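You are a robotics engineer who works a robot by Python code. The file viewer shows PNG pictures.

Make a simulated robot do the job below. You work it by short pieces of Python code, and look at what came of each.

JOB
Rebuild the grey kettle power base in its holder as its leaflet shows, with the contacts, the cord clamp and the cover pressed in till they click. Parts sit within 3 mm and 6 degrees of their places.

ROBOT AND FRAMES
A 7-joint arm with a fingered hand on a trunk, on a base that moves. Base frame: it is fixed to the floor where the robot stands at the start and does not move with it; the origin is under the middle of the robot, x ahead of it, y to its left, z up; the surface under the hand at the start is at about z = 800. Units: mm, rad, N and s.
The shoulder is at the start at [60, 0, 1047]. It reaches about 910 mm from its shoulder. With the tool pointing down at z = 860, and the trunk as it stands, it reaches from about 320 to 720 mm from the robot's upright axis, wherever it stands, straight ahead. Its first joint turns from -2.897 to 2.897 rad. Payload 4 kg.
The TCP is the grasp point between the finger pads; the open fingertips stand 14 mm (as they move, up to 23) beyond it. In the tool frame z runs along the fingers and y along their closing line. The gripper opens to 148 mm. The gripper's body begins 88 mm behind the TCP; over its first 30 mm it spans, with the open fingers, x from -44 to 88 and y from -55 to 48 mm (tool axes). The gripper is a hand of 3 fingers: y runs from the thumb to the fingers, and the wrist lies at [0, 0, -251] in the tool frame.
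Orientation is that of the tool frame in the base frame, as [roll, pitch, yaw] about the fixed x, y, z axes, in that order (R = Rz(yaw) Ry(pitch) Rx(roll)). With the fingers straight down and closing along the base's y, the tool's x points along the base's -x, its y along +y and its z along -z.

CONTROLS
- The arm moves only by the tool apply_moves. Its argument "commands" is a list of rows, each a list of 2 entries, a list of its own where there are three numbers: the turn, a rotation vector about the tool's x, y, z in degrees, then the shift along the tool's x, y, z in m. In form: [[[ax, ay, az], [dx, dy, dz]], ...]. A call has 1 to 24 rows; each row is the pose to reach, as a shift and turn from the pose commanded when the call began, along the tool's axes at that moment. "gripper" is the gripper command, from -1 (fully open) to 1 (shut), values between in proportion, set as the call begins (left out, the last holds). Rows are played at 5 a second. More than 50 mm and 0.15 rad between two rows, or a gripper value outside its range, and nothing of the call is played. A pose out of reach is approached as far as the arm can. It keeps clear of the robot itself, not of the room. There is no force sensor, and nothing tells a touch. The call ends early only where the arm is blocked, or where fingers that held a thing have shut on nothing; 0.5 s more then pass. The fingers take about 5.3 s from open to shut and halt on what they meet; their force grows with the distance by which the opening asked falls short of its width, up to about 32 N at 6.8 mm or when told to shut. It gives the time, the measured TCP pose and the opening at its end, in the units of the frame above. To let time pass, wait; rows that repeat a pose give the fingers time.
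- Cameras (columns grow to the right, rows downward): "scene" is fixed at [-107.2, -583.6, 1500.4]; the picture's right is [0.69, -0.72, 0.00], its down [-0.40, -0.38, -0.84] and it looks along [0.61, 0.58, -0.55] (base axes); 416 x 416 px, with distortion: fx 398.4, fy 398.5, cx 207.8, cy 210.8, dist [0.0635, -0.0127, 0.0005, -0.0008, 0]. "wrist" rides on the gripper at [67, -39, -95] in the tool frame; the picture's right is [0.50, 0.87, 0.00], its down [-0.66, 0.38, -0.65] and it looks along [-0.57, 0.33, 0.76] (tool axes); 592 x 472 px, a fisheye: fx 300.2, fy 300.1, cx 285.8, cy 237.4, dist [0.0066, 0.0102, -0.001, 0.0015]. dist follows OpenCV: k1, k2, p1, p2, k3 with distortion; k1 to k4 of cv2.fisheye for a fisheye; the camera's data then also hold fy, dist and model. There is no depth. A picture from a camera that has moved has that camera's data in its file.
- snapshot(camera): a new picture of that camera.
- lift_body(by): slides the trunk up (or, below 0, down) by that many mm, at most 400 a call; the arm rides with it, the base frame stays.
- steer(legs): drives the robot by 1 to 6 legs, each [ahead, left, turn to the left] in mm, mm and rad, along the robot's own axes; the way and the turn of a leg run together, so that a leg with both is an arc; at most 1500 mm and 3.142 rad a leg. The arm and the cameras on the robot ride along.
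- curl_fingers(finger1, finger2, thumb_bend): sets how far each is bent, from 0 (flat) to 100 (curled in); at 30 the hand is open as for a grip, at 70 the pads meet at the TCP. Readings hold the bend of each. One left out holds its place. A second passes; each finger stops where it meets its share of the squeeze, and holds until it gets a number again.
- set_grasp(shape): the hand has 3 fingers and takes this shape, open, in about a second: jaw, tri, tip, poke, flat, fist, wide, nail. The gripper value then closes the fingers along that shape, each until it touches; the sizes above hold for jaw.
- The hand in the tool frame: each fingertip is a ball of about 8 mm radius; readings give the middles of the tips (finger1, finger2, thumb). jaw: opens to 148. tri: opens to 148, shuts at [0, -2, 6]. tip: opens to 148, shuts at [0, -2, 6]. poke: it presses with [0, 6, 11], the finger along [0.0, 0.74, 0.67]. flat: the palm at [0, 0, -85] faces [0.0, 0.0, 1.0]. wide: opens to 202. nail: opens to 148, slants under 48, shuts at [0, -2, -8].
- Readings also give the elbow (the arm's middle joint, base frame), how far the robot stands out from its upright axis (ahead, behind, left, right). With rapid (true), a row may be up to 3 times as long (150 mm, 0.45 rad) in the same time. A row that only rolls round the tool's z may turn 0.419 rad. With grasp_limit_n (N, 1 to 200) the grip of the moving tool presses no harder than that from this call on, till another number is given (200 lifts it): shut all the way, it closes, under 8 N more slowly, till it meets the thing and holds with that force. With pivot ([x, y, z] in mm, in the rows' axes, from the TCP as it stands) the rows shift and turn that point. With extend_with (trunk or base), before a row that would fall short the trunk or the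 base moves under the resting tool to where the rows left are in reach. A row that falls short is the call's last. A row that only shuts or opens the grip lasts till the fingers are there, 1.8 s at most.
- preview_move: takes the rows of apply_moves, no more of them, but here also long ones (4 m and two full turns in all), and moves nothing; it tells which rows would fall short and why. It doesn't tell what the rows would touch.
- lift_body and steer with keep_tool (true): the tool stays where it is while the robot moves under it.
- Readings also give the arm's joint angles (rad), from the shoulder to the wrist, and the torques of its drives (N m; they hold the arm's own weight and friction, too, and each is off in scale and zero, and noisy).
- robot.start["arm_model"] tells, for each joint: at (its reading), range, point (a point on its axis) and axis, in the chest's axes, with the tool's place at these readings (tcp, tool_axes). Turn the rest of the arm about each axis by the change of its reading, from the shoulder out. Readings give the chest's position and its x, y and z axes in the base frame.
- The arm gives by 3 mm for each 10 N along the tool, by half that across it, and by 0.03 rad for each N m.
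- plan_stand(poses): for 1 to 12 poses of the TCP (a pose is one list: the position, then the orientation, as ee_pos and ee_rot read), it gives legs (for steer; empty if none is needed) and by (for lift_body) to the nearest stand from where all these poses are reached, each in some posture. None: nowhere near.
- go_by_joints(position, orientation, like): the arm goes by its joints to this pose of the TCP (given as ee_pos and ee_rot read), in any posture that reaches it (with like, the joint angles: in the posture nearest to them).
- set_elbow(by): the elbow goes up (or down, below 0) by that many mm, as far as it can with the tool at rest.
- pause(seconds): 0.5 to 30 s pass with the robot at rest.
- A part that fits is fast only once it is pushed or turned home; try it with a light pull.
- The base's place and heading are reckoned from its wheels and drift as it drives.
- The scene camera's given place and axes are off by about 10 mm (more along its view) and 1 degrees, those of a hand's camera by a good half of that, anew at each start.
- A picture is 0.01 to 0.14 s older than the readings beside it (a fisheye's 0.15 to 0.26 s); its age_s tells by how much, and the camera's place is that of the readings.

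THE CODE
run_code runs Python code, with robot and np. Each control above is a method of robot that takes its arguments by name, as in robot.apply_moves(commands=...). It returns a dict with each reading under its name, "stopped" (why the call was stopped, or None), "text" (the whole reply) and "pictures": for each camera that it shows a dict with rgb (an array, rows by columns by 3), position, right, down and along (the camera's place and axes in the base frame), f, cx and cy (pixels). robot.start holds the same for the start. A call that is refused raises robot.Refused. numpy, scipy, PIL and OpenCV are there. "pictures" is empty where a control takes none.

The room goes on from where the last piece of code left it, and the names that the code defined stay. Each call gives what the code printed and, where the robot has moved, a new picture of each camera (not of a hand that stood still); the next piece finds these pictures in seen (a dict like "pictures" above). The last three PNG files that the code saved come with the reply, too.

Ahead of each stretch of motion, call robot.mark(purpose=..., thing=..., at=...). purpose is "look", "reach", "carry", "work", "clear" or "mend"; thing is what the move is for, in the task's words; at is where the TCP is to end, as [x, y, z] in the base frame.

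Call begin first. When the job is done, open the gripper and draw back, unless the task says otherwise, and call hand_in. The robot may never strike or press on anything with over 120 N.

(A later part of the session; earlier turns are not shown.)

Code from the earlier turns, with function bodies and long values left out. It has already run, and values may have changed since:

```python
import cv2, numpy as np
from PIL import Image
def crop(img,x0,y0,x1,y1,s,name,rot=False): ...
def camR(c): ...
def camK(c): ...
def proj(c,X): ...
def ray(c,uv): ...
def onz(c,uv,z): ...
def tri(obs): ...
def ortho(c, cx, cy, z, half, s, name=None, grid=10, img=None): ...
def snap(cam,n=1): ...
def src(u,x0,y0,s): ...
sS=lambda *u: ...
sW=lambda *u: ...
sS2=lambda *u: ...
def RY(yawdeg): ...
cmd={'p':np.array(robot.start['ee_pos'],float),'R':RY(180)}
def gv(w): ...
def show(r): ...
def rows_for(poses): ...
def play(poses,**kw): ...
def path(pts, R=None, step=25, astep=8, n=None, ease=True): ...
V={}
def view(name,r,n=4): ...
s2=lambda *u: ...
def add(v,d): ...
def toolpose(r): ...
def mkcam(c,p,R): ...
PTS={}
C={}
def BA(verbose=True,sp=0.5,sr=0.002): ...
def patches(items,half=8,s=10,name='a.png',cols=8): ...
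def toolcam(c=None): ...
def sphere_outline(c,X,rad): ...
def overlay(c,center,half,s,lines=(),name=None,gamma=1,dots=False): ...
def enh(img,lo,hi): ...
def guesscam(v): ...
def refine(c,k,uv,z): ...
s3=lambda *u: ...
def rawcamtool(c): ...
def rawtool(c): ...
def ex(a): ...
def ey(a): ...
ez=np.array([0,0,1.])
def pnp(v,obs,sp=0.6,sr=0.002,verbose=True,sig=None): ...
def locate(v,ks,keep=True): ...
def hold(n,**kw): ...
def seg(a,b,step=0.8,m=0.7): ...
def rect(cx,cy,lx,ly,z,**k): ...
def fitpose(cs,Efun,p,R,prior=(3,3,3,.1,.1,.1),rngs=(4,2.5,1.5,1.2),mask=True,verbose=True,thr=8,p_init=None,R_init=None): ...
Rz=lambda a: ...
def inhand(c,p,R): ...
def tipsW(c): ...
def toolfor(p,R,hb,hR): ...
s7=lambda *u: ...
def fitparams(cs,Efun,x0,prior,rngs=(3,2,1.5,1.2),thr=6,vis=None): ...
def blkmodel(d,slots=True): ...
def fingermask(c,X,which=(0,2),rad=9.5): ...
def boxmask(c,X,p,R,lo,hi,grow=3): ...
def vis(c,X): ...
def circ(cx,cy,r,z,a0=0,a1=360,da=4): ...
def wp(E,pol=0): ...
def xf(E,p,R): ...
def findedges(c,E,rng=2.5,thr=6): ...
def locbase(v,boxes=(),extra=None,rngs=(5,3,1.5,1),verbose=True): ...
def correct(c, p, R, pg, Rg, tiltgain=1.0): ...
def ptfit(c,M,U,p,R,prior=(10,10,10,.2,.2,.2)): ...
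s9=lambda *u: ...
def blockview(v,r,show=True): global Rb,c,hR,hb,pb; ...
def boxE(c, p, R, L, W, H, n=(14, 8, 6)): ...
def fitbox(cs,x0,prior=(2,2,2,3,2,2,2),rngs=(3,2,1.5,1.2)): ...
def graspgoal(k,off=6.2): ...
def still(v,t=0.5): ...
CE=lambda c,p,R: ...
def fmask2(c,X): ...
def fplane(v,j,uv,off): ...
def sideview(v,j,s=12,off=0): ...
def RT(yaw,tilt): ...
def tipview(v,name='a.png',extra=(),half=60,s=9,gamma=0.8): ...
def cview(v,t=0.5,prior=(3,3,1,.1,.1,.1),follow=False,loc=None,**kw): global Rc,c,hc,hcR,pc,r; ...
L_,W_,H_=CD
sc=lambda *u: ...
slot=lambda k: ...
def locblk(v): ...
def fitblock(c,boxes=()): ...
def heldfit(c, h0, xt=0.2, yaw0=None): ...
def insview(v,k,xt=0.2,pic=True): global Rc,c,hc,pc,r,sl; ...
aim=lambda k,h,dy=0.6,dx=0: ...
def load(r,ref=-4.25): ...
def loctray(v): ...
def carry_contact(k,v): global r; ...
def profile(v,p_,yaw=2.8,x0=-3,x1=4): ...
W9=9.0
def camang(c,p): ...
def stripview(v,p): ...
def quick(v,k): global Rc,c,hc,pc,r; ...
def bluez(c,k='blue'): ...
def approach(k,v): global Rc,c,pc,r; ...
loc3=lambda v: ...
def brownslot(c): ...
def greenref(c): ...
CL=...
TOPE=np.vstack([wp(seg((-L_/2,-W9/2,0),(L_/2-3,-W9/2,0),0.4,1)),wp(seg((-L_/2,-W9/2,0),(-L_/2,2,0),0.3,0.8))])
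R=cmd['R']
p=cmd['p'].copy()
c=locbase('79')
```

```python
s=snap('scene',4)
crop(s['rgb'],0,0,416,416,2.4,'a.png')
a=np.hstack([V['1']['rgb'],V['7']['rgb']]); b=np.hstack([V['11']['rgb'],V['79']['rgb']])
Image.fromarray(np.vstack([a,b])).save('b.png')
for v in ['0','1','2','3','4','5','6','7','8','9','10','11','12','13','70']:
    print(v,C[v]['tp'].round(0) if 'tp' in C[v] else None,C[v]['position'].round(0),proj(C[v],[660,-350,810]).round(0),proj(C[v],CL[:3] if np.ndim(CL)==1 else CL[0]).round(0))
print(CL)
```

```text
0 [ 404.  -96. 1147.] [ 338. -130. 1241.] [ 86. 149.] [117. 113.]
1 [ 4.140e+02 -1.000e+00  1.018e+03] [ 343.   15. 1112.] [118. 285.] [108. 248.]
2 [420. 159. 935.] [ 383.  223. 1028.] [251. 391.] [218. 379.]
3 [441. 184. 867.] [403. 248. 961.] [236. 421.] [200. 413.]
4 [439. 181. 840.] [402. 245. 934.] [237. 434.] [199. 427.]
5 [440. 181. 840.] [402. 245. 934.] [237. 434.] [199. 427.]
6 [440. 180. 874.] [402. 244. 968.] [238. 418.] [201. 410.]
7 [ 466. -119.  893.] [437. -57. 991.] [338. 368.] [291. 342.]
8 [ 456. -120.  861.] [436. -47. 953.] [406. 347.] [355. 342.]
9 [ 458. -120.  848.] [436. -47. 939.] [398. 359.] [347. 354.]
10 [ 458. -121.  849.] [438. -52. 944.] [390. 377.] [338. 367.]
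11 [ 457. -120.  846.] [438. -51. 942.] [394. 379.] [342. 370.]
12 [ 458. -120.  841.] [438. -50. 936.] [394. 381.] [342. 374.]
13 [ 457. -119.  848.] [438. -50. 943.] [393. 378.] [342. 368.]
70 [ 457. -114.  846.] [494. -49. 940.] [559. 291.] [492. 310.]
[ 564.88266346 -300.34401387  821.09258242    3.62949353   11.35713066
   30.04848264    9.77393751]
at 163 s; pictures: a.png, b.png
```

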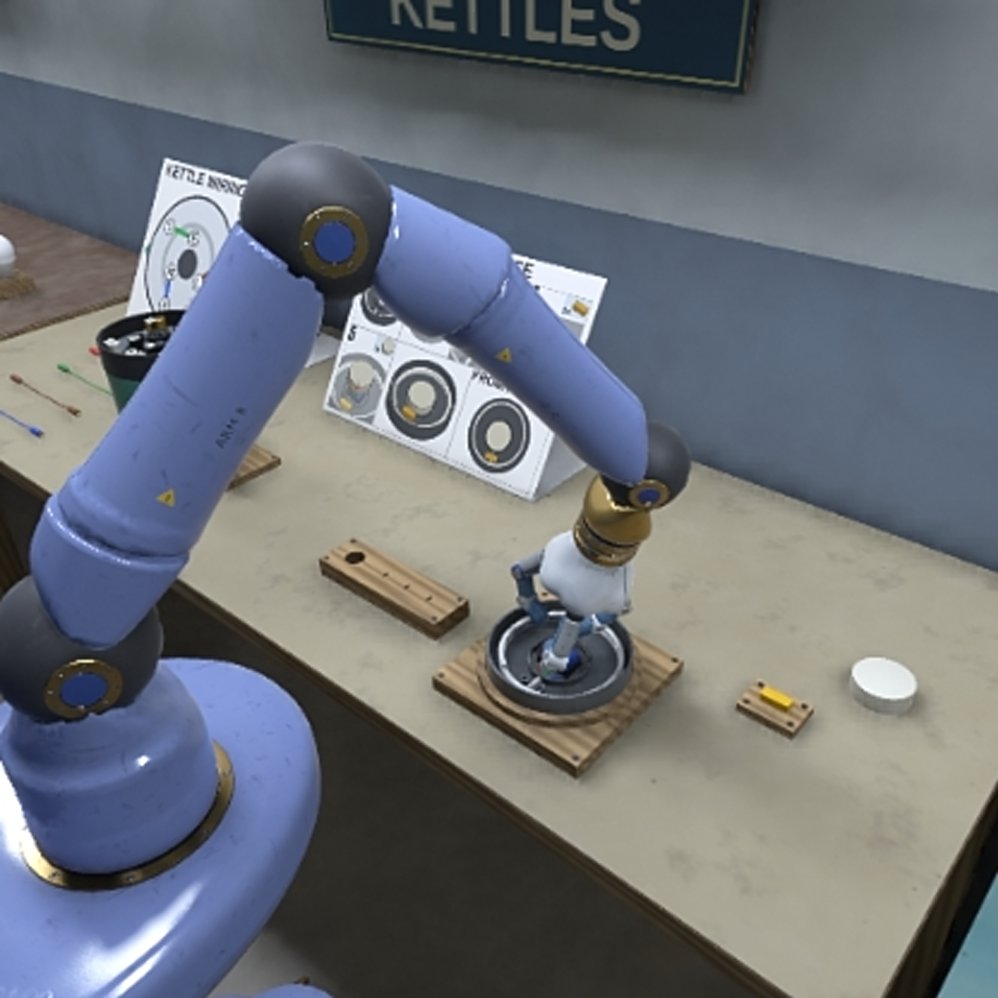

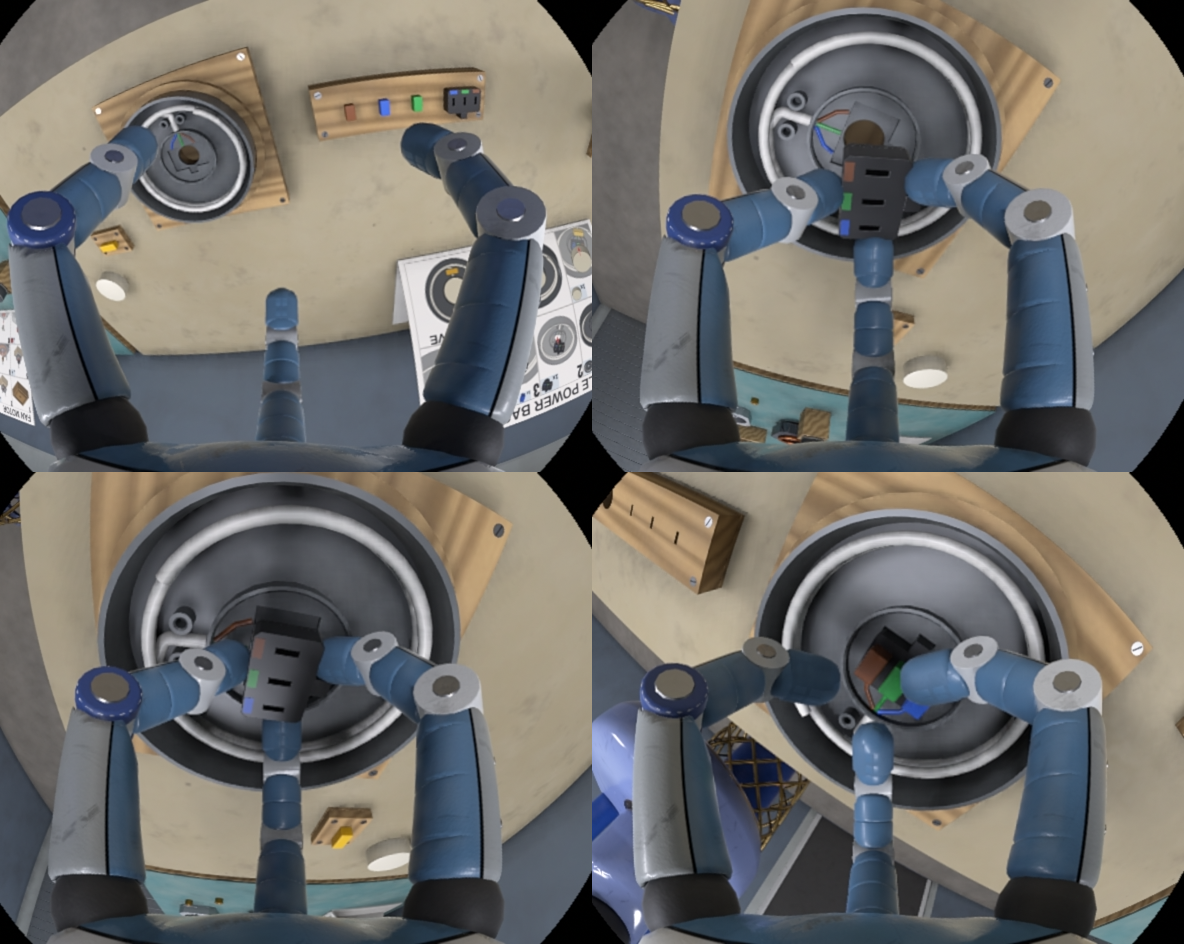

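```python
print(V['79']['r']['fingertips'],V['79']['r']['grip_width'])
Rg=RT(93.3,14)
pinch=np.array([CL[0],CL[1],820.0])+2.0*ex(3.3)
pg=pinch-Rg.apply([0,11,-8])
print(pg)
pa=pg+[0,0,20]
poses=path([[455.5,-107.2,915],[470,-150,935],[pa[0],pa[1],925],pa],Rg,step=24,astep=6)
print(len(poses)); print(np.array([p for p,_ in poses]).round(0))
pv=robot.preview_move(commands=rows_for(poses)); print(pv['text'][:600])
```

```text
[[19.5, 10.8, -8.1], [-17.4, 10.9, -7.7], [0.4, -21.9, -7.5]] 27.0
[ 554.29162636 -300.95468923  814.89877504]
16
[[ 456. -108.  870.]
 [ 457. -111.  883.]
 [ 461. -120.  896.]
 [ 467. -133.  906.]
 [ 475. -150.  913.]
 [ 484. -169.  916.]
 [ 494. -188.  916.]
 [ 504. -208.  915.]
 [ 515. -228.  910.]
 [ 525. -246.  904.]
 [ 534. -263.  896.]
 [ 542. -278.  885.]
 [ 548. -289.  872.]
 [ 552. -297.  858.]
 [ 554. -300.  845.]
 [ 554. -301.  835.]]
every row is in reach
fingertips at the last pose, as now bent (base frame): [[565.0, -282.0, 839.0], [568.0, -319.0, 839.0], [535.0, -302.0, 847.0]]
at 163 s; pictures: scene, wrist
```

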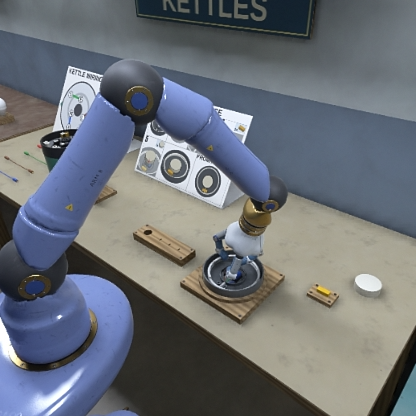

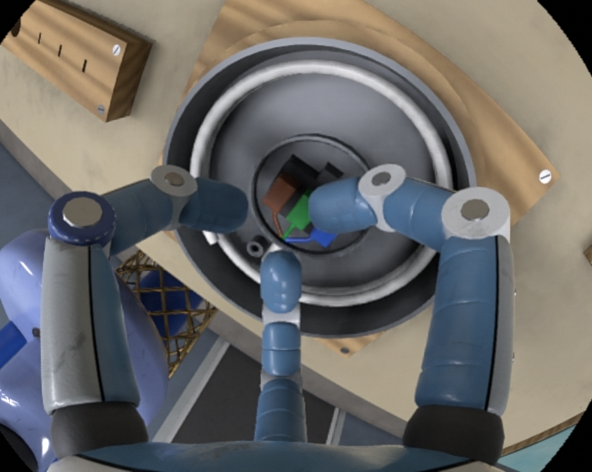

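```python
robot.mark(purpose='reach',thing='cord clamp',at=[float(x) for x in pg])
r=play(poses,gripper=gv(44))
r=still('80')
c=locate('80',['c_nl','c_fl'],keep=False)
print(c['tp'],c['tR'].as_euler('xyz',degrees=True))
x=fitbox([c],CL,prior=(2,2,.3,3,1,1,.3))
def boxlines(x,col=(255,0,255),R=None):
    R=Rz(x[3]) if R is None else R
    L,W,H=x[4:7]; out=[]
    for z in (0,-H):
        out.append((R.apply(np.array([[-L/2,-W/2,z],[L/2,-W/2,z],[L/2,W/2,z],[-L/2,W/2,z],[-L/2,-W/2,z]]))+x[:3],col))
    return out
o=overlay(c,x[:3],70,7,boxlines(x),'a.png')
Image.fromarray(c['rgb']).resize((1184,944),Image.BICUBIC).save('b.png')
```

```text
t 167.1 pos [553.9, -301.0, 833.7] cmd [ 554.3 -301.   834.9] rot [-1.6576e+02 -6.0000e-02  9.3220e+01] w 42.6 bend [62.0, 62.0, 51.0] stopped None
   tips [[26.4, 15.2, -7.5], [-26.4, 14.6, -7.5], [0.9, -30.1, -7.4]] tq [-0.87, -20.54, 0.18, -5.7, -0.15, 0.27, -0.02]
t 167.6 pos [554.1, -301.2, 834.0] cmd [ 554.3 -301.   834.9] rot [-1.6576e+02  6.0000e-02  9.3110e+01] w 42.6 bend [62.0, 62.0, 51.0] stopped None
   tips [[26.4, 15.2, -7.5], [-26.4, 14.6, -7.5], [0.9, -30.1, -7.4]] tq [-0.46, -20.29, 0.3, -5.96, -0.12, 0.31, -0.04]
view 80 tool [ 553.75 -300.87  834.52] [-1.6577e+02  2.0000e-02  9.3100e+01] tp-cmd [-0.54  0.09 -0.38] d [-0.6  0.   0.3  0.1 -0.4 -1.1] {'c_nl': 0.31, 'c_fl': 7.87}
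[ 553.75207679 -300.86562076  834.52328026] [-1.65765123e+02  2.43746103e-02  9.31022176e+01]
box [ 564.89 -300.47  821.08    2.96   11.37   29.46    9.73] rms 0.16 53
at 168 s; pictures: scene, wrist, a.png, b.png
```

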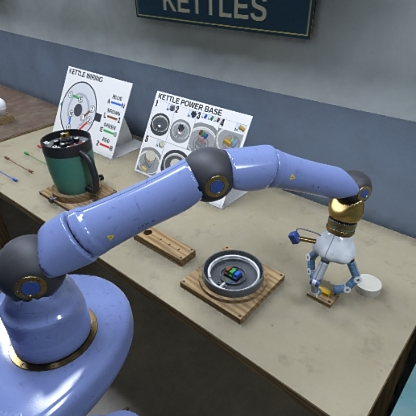

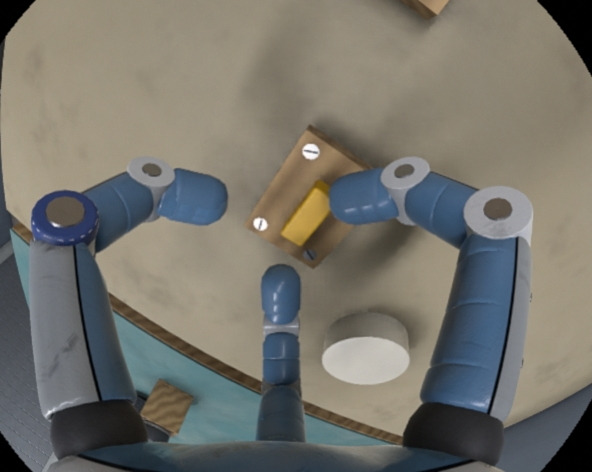

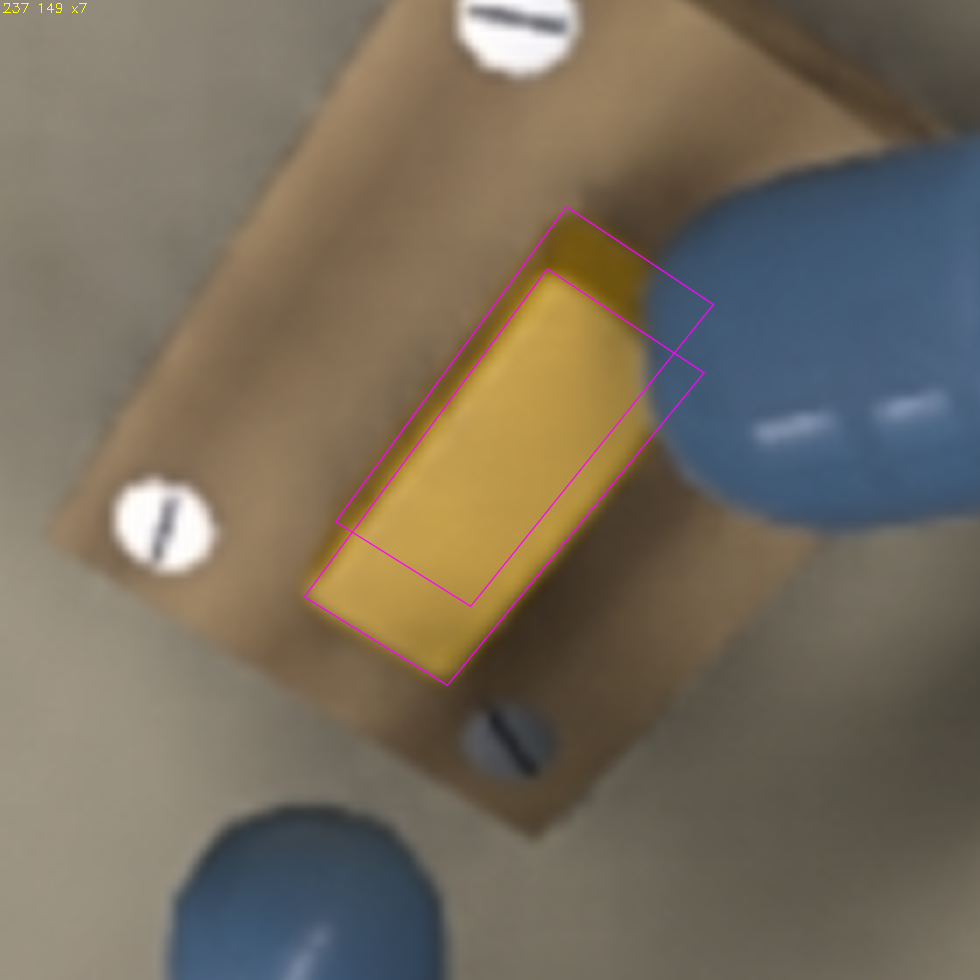

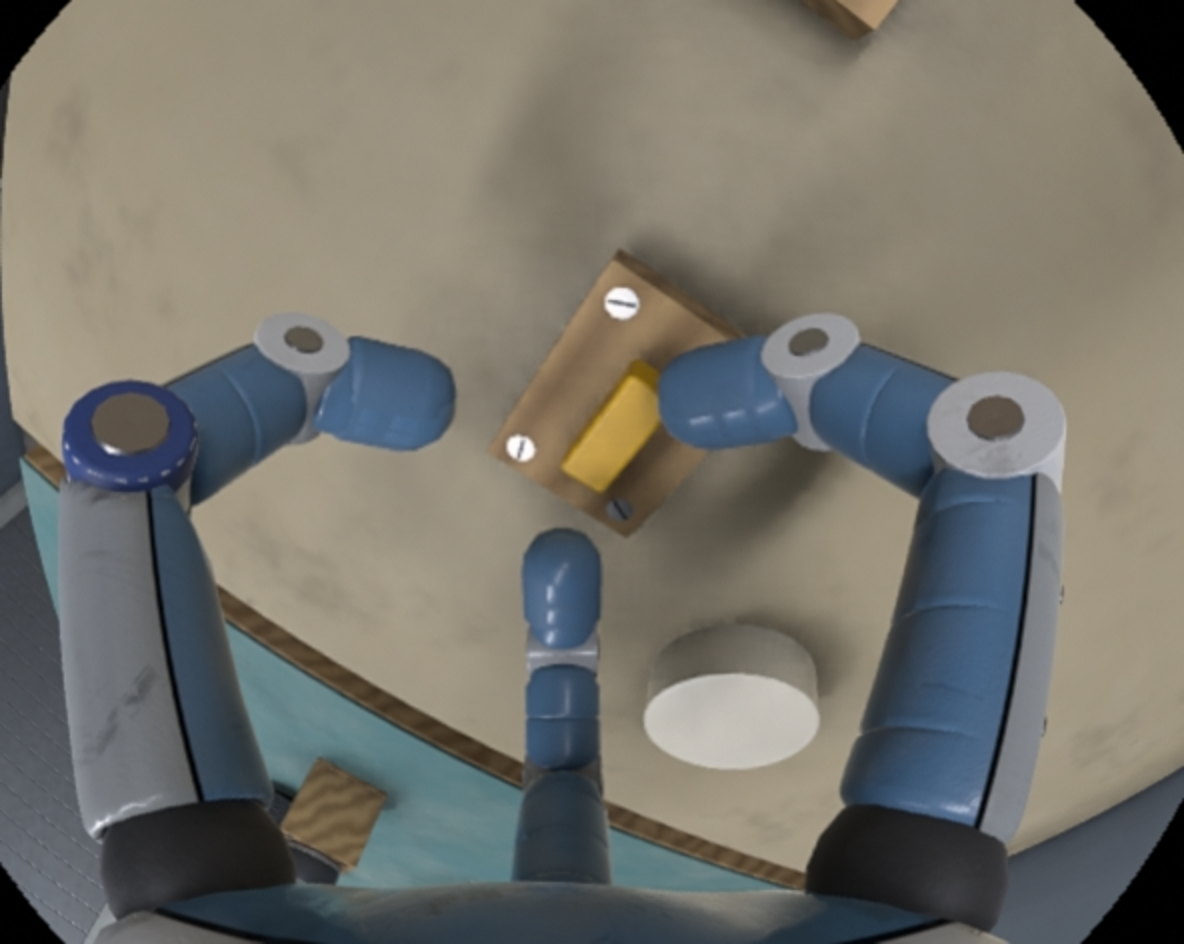

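```python
for k,u in (('c_nr',(260.4,224)),('c_fr',(309.5,254.5))):
    try:
        uu=refine(c,k,np.array(u),811.03)
    except Exception as e:
        print('err',e); uu=np.array(u)
    PTS[k]=onz(c,np.array([uu]),811.03); print(k,uu,PTS[k])
CL=x.copy(); CL[5]=29.8
pg1=pg+[0.3,-0.1,0.6]
r=play([(pg1+[0,0,z],Rg) for z in (13,7,3,0.8,0)])
r=play([(pg1+[0,0,z],Rg) for z in (-0.5,-1.0,-1.5,-1.8,-1.8,-1.8)],gripper=gv(27),grasp_limit_n=10)
r=still('81')
c=locate('81',['c_nl','c_nr'],keep=False)
print([t.round(1) for t in tipsW(c)])
x=fitbox([c],CL,prior=(2,2,.3,3,.1,.1,.1))
o=tipview('81','a.png',boxlines(x),half=70,s=7)
```

```text
c_nr [259.8325768  223.53913921] [ 550.47044596 -324.29209854  811.03      ]
c_fr [309.34380351 254.49536909] [ 580.62811996 -322.94817567  811.03      ]
t 169.0 pos [554.6, -301.6, 814.7] cmd [ 554.6 -301.1  815.5] rot [-1.6587e+02  6.0000e-02  9.3110e+01] w 42.9 bend [63.0, 62.0, 51.0] stopped None
   tips [[26.2, 14.7, -8.7], [-25.7, 15.0, -9.0], [0.9, -30.1, -7.4]] tq [-0.16, -19.02, 0.41, -4.77, -0.09, 0.15, -0.08]
t 175.1 pos [554.4, -300.7, 813.3] cmd [ 554.6 -301.1  813.7] rot [-1.6616e+02  6.0000e-02  9.3280e+01] w 31.3 bend [67.0, 67.0, 56.0] stopped None
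   tips [[22.2, 10.6, -9.1], [-20.8, 10.4, -9.0], [-0.4, -19.4, -11.2]] tq [1.39, -17.55, -1.04, -3.14, -0.7, 1.31, -0.06]
t 175.6 pos [554.4, -300.7, 813.3] cmd [ 554.6 -301.1  813.7] rot [-1.6616e+02  6.0000e-02  9.3280e+01] w 31.3 bend [67.0, 67.0, 56.0] stopped None
   tips [[22.2, 10.6, -9.1], [-20.8, 10.4, -9.0], [-0.4, -19.4, -11.2]] tq [1.47, -17.4, -1.1, -3.28, -0.74, 1.3, -0.05]
view 81 tool [ 556.12 -300.76  813.62] [-1.6618e+02  3.0000e-02  9.3320e+01] tp-cmd [ 1.53  0.29 -0.08] d [ 1.3 -0.5  0.3 -0.  -0.   1.2] {'c_nl': 0.07, 'c_nr': 5.32}
[array([ 567.3, -277.9,  819.9]), array([ 569.6, -320.8,  819.9]), array([ 540. , -302.1,  829.1])]
box [ 563.84 -300.86  820.97    4.5    11.3    29.79    9.73] rms 0.26 46
at 176 s; pictures: scene, wrist, a.png
```

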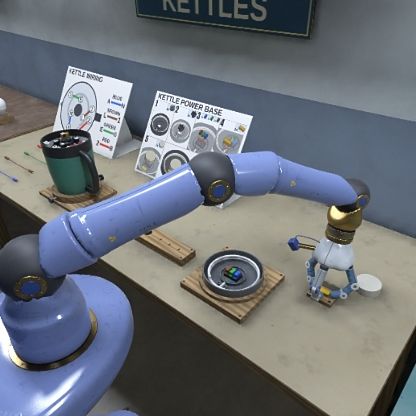

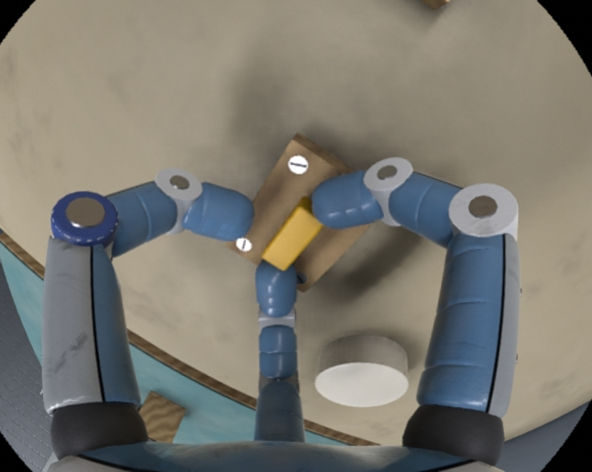

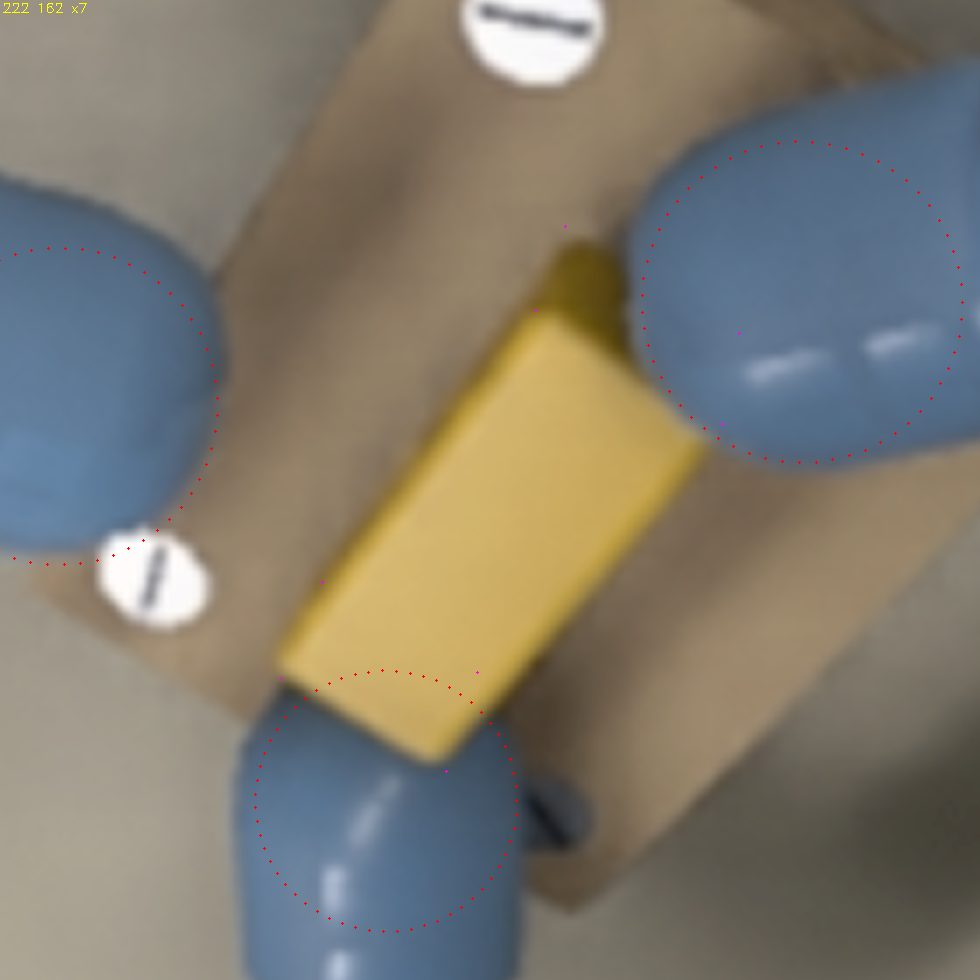

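```python
def blob(c,u,rad=9,thr=200):
    x0,y0=int(u[0])-rad,int(u[1])-rad
    g=c['rgb'][y0:y0+2*rad+1,x0:x0+2*rad+1].min(2).astype(np.float32)
    g=cv2.resize(g,None,fx=8,fy=8,interpolation=cv2.INTER_CUBIC); m=(g>thr).astype(np.uint8)
    pts=np.argwhere(m)[:,::-1].astype(np.float32); h=cv2.convexHull(pts); M=cv2.moments(h)
    return np.array([M['m10']/M['m00'],M['m01']/M['m00']])/8+.5/8-.5+[x0,y0]
for k in ('c_nl','c_nr'): print(k,blob(C['80'],proj(C['80'],PTS[k]),12,170),proj(C['80'],PTS[k]))
C['81']=guesscam('81')
obs={k:blob(C['81'],proj(C['81'],PTS[k]),14,170) for k in ('c_nl','c_nr')}
print(obs); pnp('81',obs); c=C['81']
print([t.round(1) for t in tipsW(c)])
x=fitbox([c],CL,prior=(2,2,.3,3,.1,.1,.1))
o=overlay(c,x[:3],50,10,boxlines(x)+boxlines(CL,(0,255,0)),'a.png')
```

```text
c_nl [310.37570062 151.14449913] [310.65766928 151.00073932]
c_nr [259.96643438 223.59634388] [259.8325768  223.53913921]
{'c_nl': array([297.71690391, 164.29697067]), 'c_nr': array([243.37841293, 244.10141417])}
view 81 tool [ 555.92 -300.53  814.51] [-1.6617e+02  6.0000e-02  9.3140e+01] tp-cmd [1.33 0.53 0.81] d [ 1.1 -0.2  1.2 -0.6  0.  -1.9] {'c_nl': 0.23, 'c_nr': 0.28}
[array([ 567.2, -277.7,  820.8]), array([ 569.3, -320.6,  820.8]), array([ 539.8, -301.8,  830. ])]
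box [ 563.75 -301.1   821.03    3.96   11.34   29.79    9.74] rms 0.27 46
at 176 s; pictures: a.png
```

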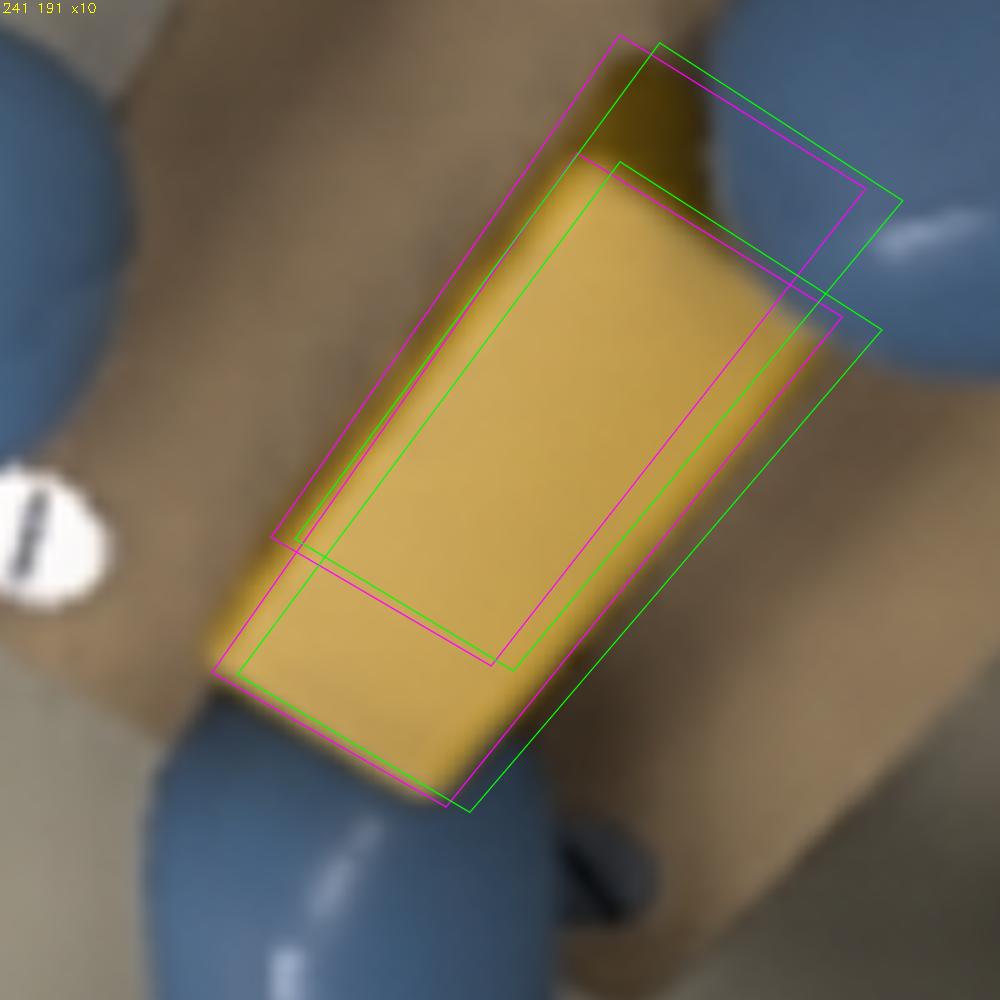

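```python
r=robot.curl_fingers(thumb_bend=40); show(r); print(r['text'][:500])
r=still('82')
def loctray(v,ks=('c_nl','c_nr')):
    C[v]=guesscam(v)
    obs={k:blob(C[v],proj(C[v],PTS[k]),14,170) for k in ks}
    pnp(v,obs); return C[v]
c=loctray('82')
print([t.round(1) for t in tipsW(c)])
x=fitbox([c],CL,prior=(2,2,.3,3,.1,.1,.1))
o=overlay(c,x[:3],50,10,boxlines(x)+boxlines(CL,(0,255,0)),'a.png')
```

```text
t 176.5 pos [554.3, -300.4, 814.6] cmd [ 554.6 -301.1  813.7] rot [-1.6604e+02  6.0000e-02  9.3280e+01] w 42.2 bend [67.0, 67.0, 39.0] stopped None
   tips [[22.2, 10.6, -9.1], [-20.8, 10.4, -9.0], [0.1, -42.0, 0.4]] tq [0.7, -17.66, -0.65, -3.88, -0.51, 0.81, -0.07]
time_s: 176.5
ee_pos: [554.3, -300.4, 814.6]
ee_rot: [-2.898, 0.001, 1.628]
grip_width: 42.2
shape: fingers
bend: [67.0, 67.0, 39.0]
fingertips: [[22.2, 10.6, -9.1], [-20.8, 10.4, -9.0], [0.1, -42.0, 0.4]]
joint angles: [0.497, 1.131, 0.014, 0.864, -0.14, 1.358, -0.503]
joint torques: [0.7, -17.66, -0.65, -3.88, -0.51, 0.81, -0.07]
elbow: [340.8, -150.7, 1157.1]
trunk travel left (down, up): [-482.0, 108.0]
robot x, y, heading: [1.1, -0.6, 0.002]
stands out: [673.0, 285.0, 317.0, 369.0]
chest po
t 177.0 pos [554.3, -300.4, 814.5] cmd [ 554.6 -301.1  813.7] rot [-1.6604e+02  6.0000e-02  9.3390e+01] w 45.3 bend [67.0, 67.0, 38.0] stopped None
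   tips [[22.2, 10.6, -9.1], [-20.8, 10.4, -9.0], [0.2, -44.8, 0.5]] tq [0.66, -18.05, -0.44, -3.92, -0.42, 0.85, -0.04]
view 82 tool [ 554.94 -300.64  814.66] [-1.6603e+02  4.0000e-02  9.3190e+01] tp-cmd [0.35 0.42 0.96] d [ 0.4 -0.2  0.2  0.1  0.  -2.8] {'c_nl': 0.28, 'c_nr': 0.37}
[array([ 566.2, -277.8,  820.9]), array([ 568.3, -320.7,  820.9]), array([ 511.4, -302.9,  825. ])]
box [ 563.57 -301.2   820.94    4.07   11.28   29.79    9.72] rms 0.29 44
at 177 s; pictures: scene, wrist, a.png
```

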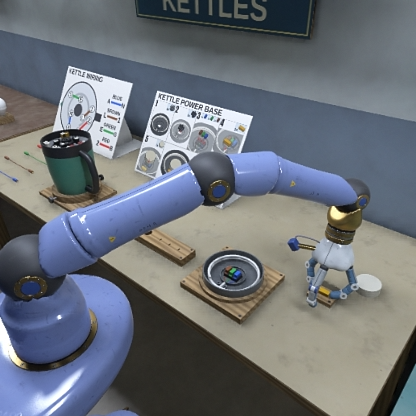

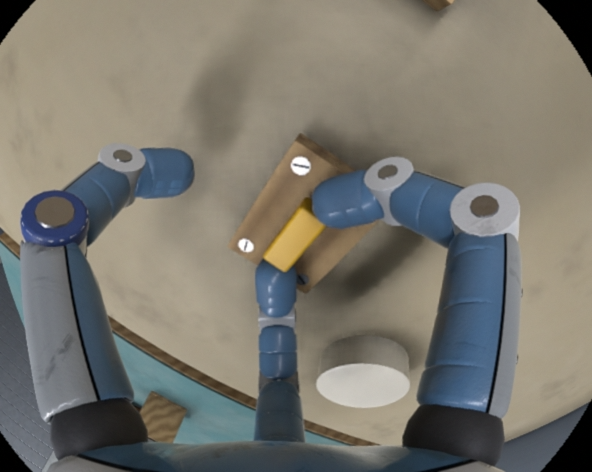

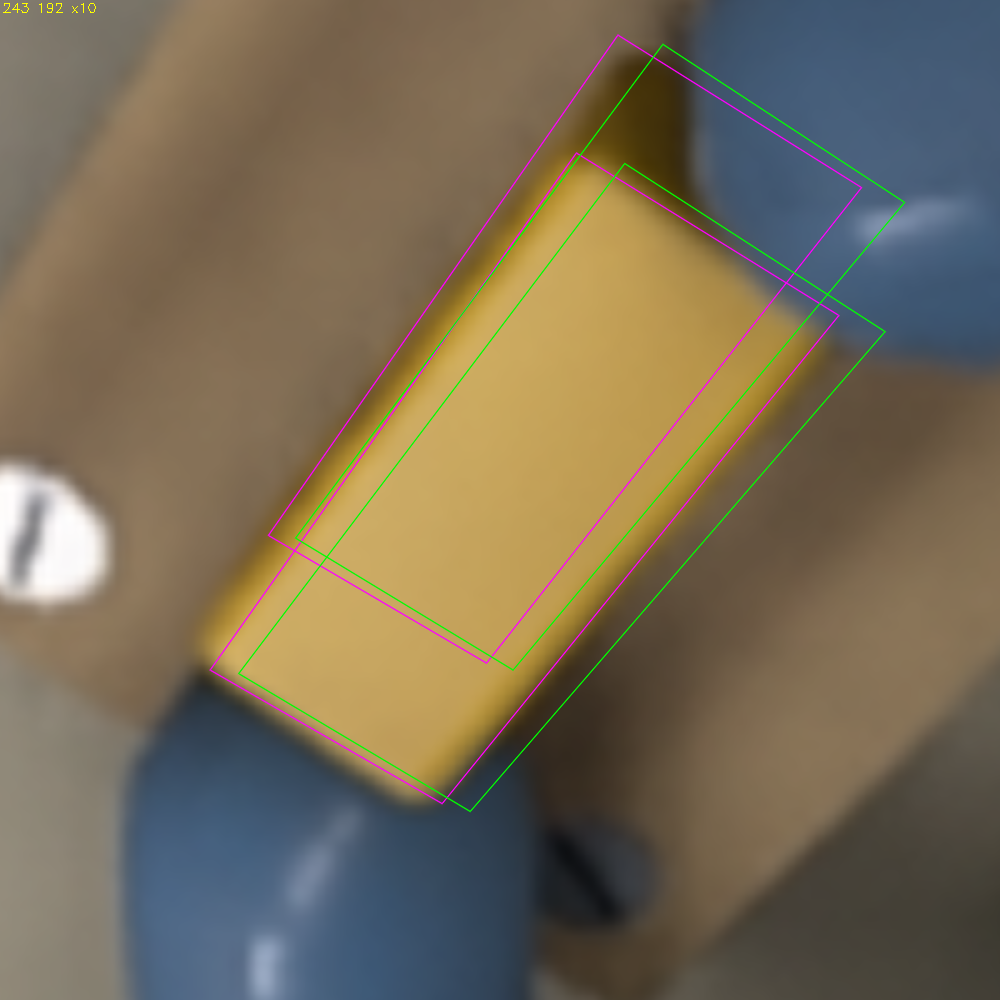

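```python
SEAT=np.array([412.83,-116.25,838.5])
robot.mark(purpose='carry',thing='cord clamp',at=[404.,-116.,833.])
p=cmd['p'].copy()
r=play([(p+d,Rg) for d in ([0.5,0,1.5],[1,0.1,3.2],[1.2,0.1,5.0])])
r=still('83')
c=loctray('83')
print([t.round(1) for t in tipsW(c)])
def clampE(c,p,R): return boxE(c,p,R,11.35,29.8,9.75)
P,Q=fitpose(c,clampE,CL[:3]+[-0.5,-0.5,3],Rz(3.5),prior=(2,2,2,.08,.15,.05))
o=overlay(c,P,50,10,boxlines(np.r_[P,0,11.35,29.8,9.75],R=Q)+boxlines(CL,(0,255,0)),'a.png')
```

```text
t 178.1 pos [556.3, -302.6, 817.9] cmd [ 555.8 -301.   818.7] rot [-165.99    0.     93.28] w 44.9 bend [66.0, 67.0, 38.0] stopped None
   tips [[22.2, 10.6, -9.1], [-20.9, 8.6, -9.2], [0.2, -44.8, 0.5]] tq [0.08, -20.11, 0.15, -6.03, -0.23, 0.29, -0.08]
t 178.6 pos [556.4, -302.6, 817.8] cmd [ 555.8 -301.   818.7] rot [-165.93    0.     93.28] w 44.9 bend [66.0, 68.0, 38.0] stopped None
   tips [[22.2, 10.6, -9.1], [-20.9, 8.6, -9.2], [0.2, -44.8, 0.5]] tq [-0.23, -20.43, 0.1, -5.93, -0.23, 0.29, -0.03]
view 83 tool [ 556.11 -301.71  818.23] [-1.6593e+02  1.0000e-02  9.3150e+01] tp-cmd [ 0.32 -0.75 -0.47] d [-0.3  0.5  0.3 -0.2  0.  -2.5] {'c_nl': 0.25, 'c_nr': 0.5}
[array([ 567.4, -278.9,  824.5]), array([ 567.8, -322. ,  825.1]), array([ 512.6, -303.9,  828.6])]
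fit [ 563.36 -301.5   825.39] [-0.02 -5.2   2.82] sd [0.1  0.29 0.45] [0.47 0.94 0.29] n 43 rms 0.21
at 179 s; pictures: scene, wrist, a.png
```

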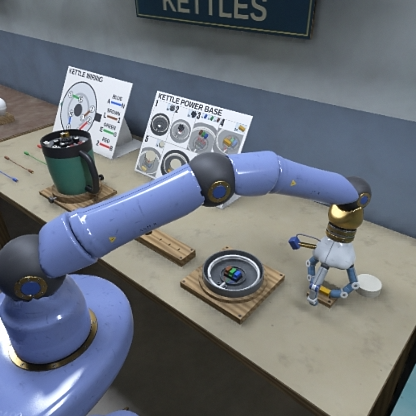

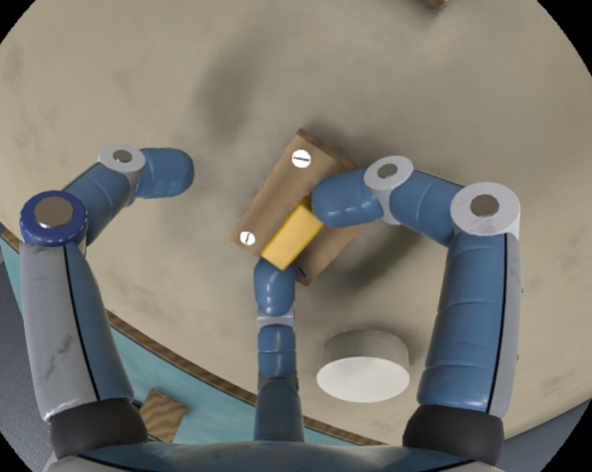

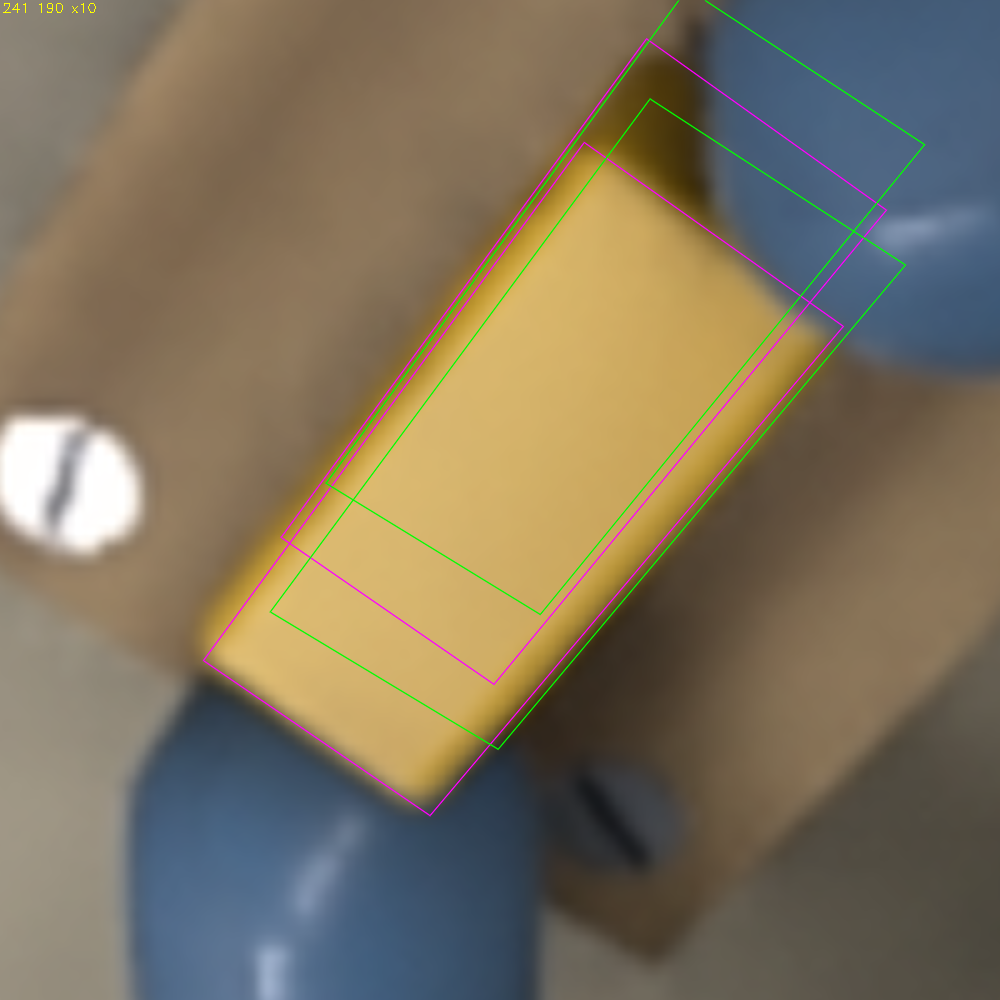

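```python
r=still('84',2.5)
c=loctray('84')
P2,Q2=fitpose(c,clampE,CL[:3]+[-0.5,-0.5,3],Rz(3.5),prior=(2,2,2,.08,.15,.05))
o=[overlay(C[v],(291,240),50,5,[],None) for v in ('81','82','83','84')]
Image.fromarray(np.vstack([np.hstack(o[:2]),np.hstack(o[2:])])).save('a.png')
d=np.clip(128+3*(o[3].astype(float)-o[2]),0,255).astype(np.uint8); Image.fromarray(d).save('b.png')
def ymask(c,x0=235,y0=180,x1=345,y1=290,s=6):
    im=cv2.resize(c['rgb'][y0:y1,x0:x1].astype(np.float32),None,fx=s,fy=s,interpolation=cv2.INTER_CUBIC)
    m=(im[...,0]>170)&(im[...,0]-im[...,2]>70); q=np.argwhere(m)[:,::-1]/s+[x0,y0]
    w,vv=np.linalg.eigh(np.cov(q.T)); return q.mean(0).round(2),round(len(q)/s/s,1),np.degrees(np.arctan(vv[1,1]/vv[0,1])).round(2)
for v in ('81','82','83','84'): print(v,ymask(C[v]))
```

```text
t 181.1 pos [556.4, -302.6, 817.8] cmd [ 555.8 -301.   818.7] rot [-165.93    0.     93.28] w 44.9 bend [66.0, 68.0, 38.0] stopped None
   tips [[22.2, 10.6, -9.1], [-20.9, 8.6, -9.2], [0.2, -44.8, 0.5]] tq [-0.2, -20.32, 0.14, -5.85, -0.22, 0.28, -0.05]
view 84 tool [ 556.12 -301.69  818.28] [-1.6593e+02  1.0000e-02  9.3150e+01] tp-cmd [ 0.33 -0.73 -0.42] d [-0.3  0.6  0.3 -0.3  0.  -2.4] {'c_nl': 0.25, 'c_nr': 0.48}
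fit [ 563.42 -301.57  825.31] [-0.2  -5.12  2.8 ] sd [0.11 0.3  0.46] [0.47 0.95 0.3 ] n 43 rms 0.22
81 (array([291.23, 239.72]), 1599.8, np.float64(-51.52))
82 (array([292.78, 240.44]), 1629.6, np.float64(-51.2))
83 (array([291.59, 237.97]), 1758.7, np.float64(-49.9))
84 (array([291.55, 237.96]), 1769.6, np.float64(-49.88))
at 181 s; pictures: scene, wrist, a.png, b.png
```

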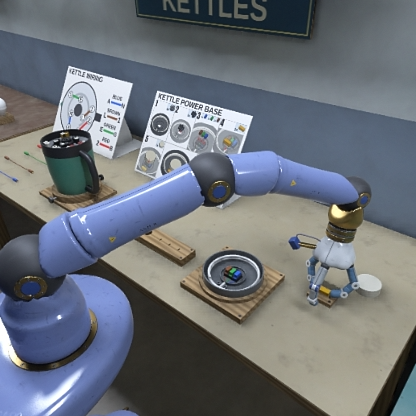

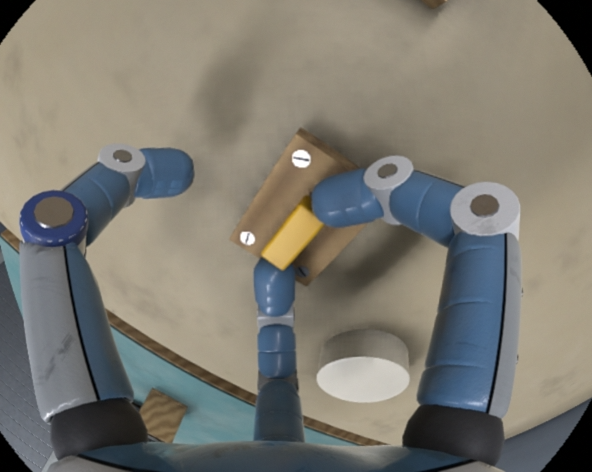

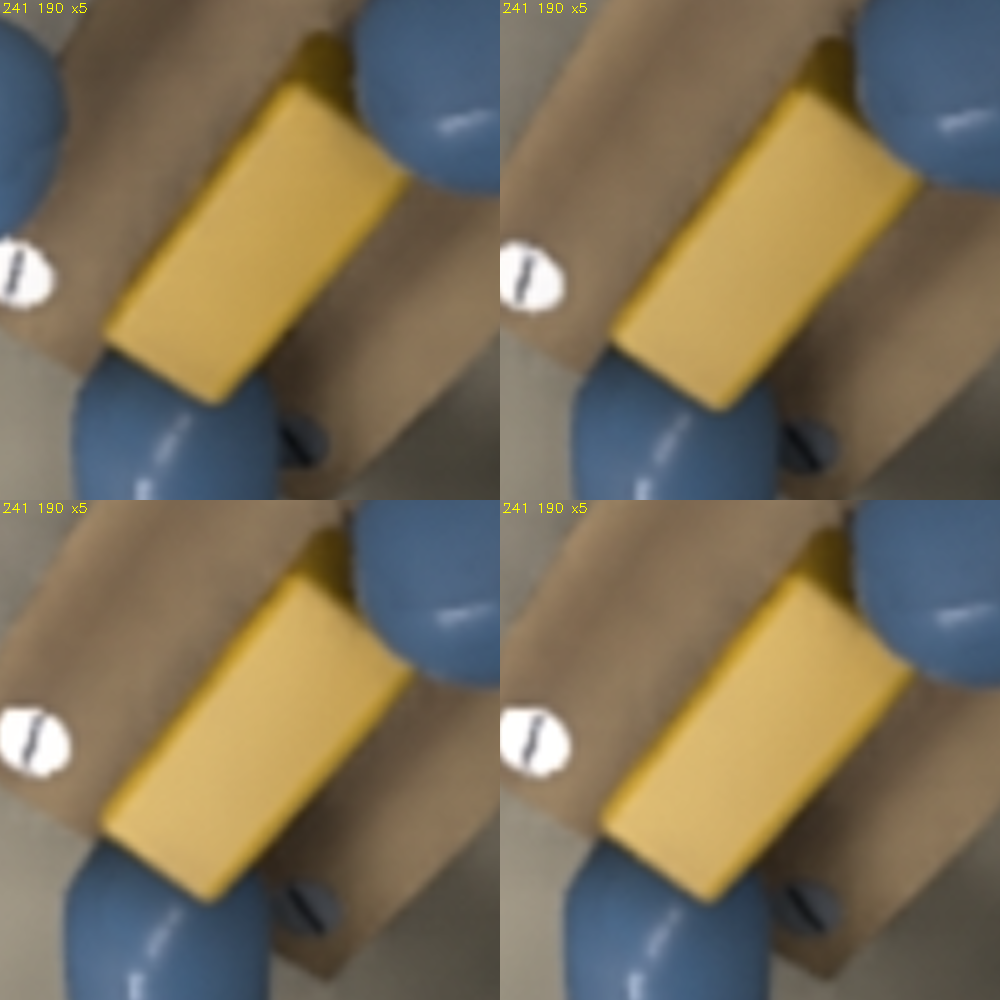

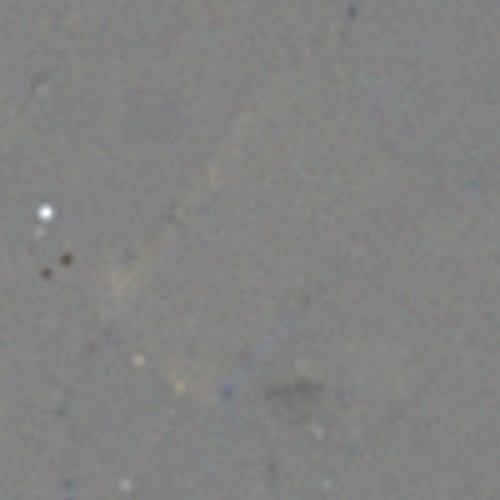

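```python
p=cmd['p'].copy()
r=play([(p+d,Rg) for d in ([0.2,0.2,3],[0.3,0.3,8],[0.3,0.3,16],[0,1,25],[-1,3,32])])
r=still('85')
c=loctray('85')
h84=inhand(C['84'],P2,Q2)
P3,Q3=fitpose(c,clampE,c['tp']+c['tR'].apply(h84[0]),c['tR']*h84[1],prior=(2,2,2,.08,.15,.05))
print(ymask(c))
o=overlay(c,P3,70,7,boxlines(np.r_[P3,0,11.35,29.8,9.75],R=Q3)+boxlines(CL,(0,255,0))[1:],'a.png')
s=snap('scene',6); crop(s['rgb'],290,250,360,320,12,'b.png')
```

```text
t 182.3 pos [554.8, -299.7, 849.0] cmd [ 554.8 -298.   850.7] rot [-165.99    0.     93.28] w 49.6 bend [66.0, 68.0, 39.0] stopped None
   tips [[22.2, 10.6, -9.1], [-20.9, 8.6, -9.2], [0.0, -50.1, -1.0]] tq [-0.46, -19.6, 0.29, -6.06, -0.11, 0.38, -0.07]
t 182.8 pos [554.9, -299.9, 848.6] cmd [ 554.8 -298.   850.7] rot [-165.93    0.     93.28] w 49.6 bend [66.0, 68.0, 39.0] stopped None
   tips [[22.2, 10.6, -9.1], [-20.9, 8.6, -9.2], [0.0, -50.1, -1.0]] tq [-0.41, -19.78, 0.4, -6.01, -0.14, 0.33, -0.05]
view 85 tool [ 554.41 -298.69  849.63] [-165.94   -0.     93.19] tp-cmd [-0.38 -0.73 -1.06] d [-0.3  0.9  0.7 -0.4  0.1 -1.3] {'c_nl': 0.32, 'c_nr': 0.48}
fit [ 561.59 -298.76  856.23] [-0.3  -7.05  3.02] sd [0.1  0.27 0.42] [0.45 0.84 0.28] n 43 rms 0.18
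(array([291.37, 237.41]), 1772.1, np.float64(-50.22))
at 183 s; pictures: scene, wrist, a.png, b.png
```

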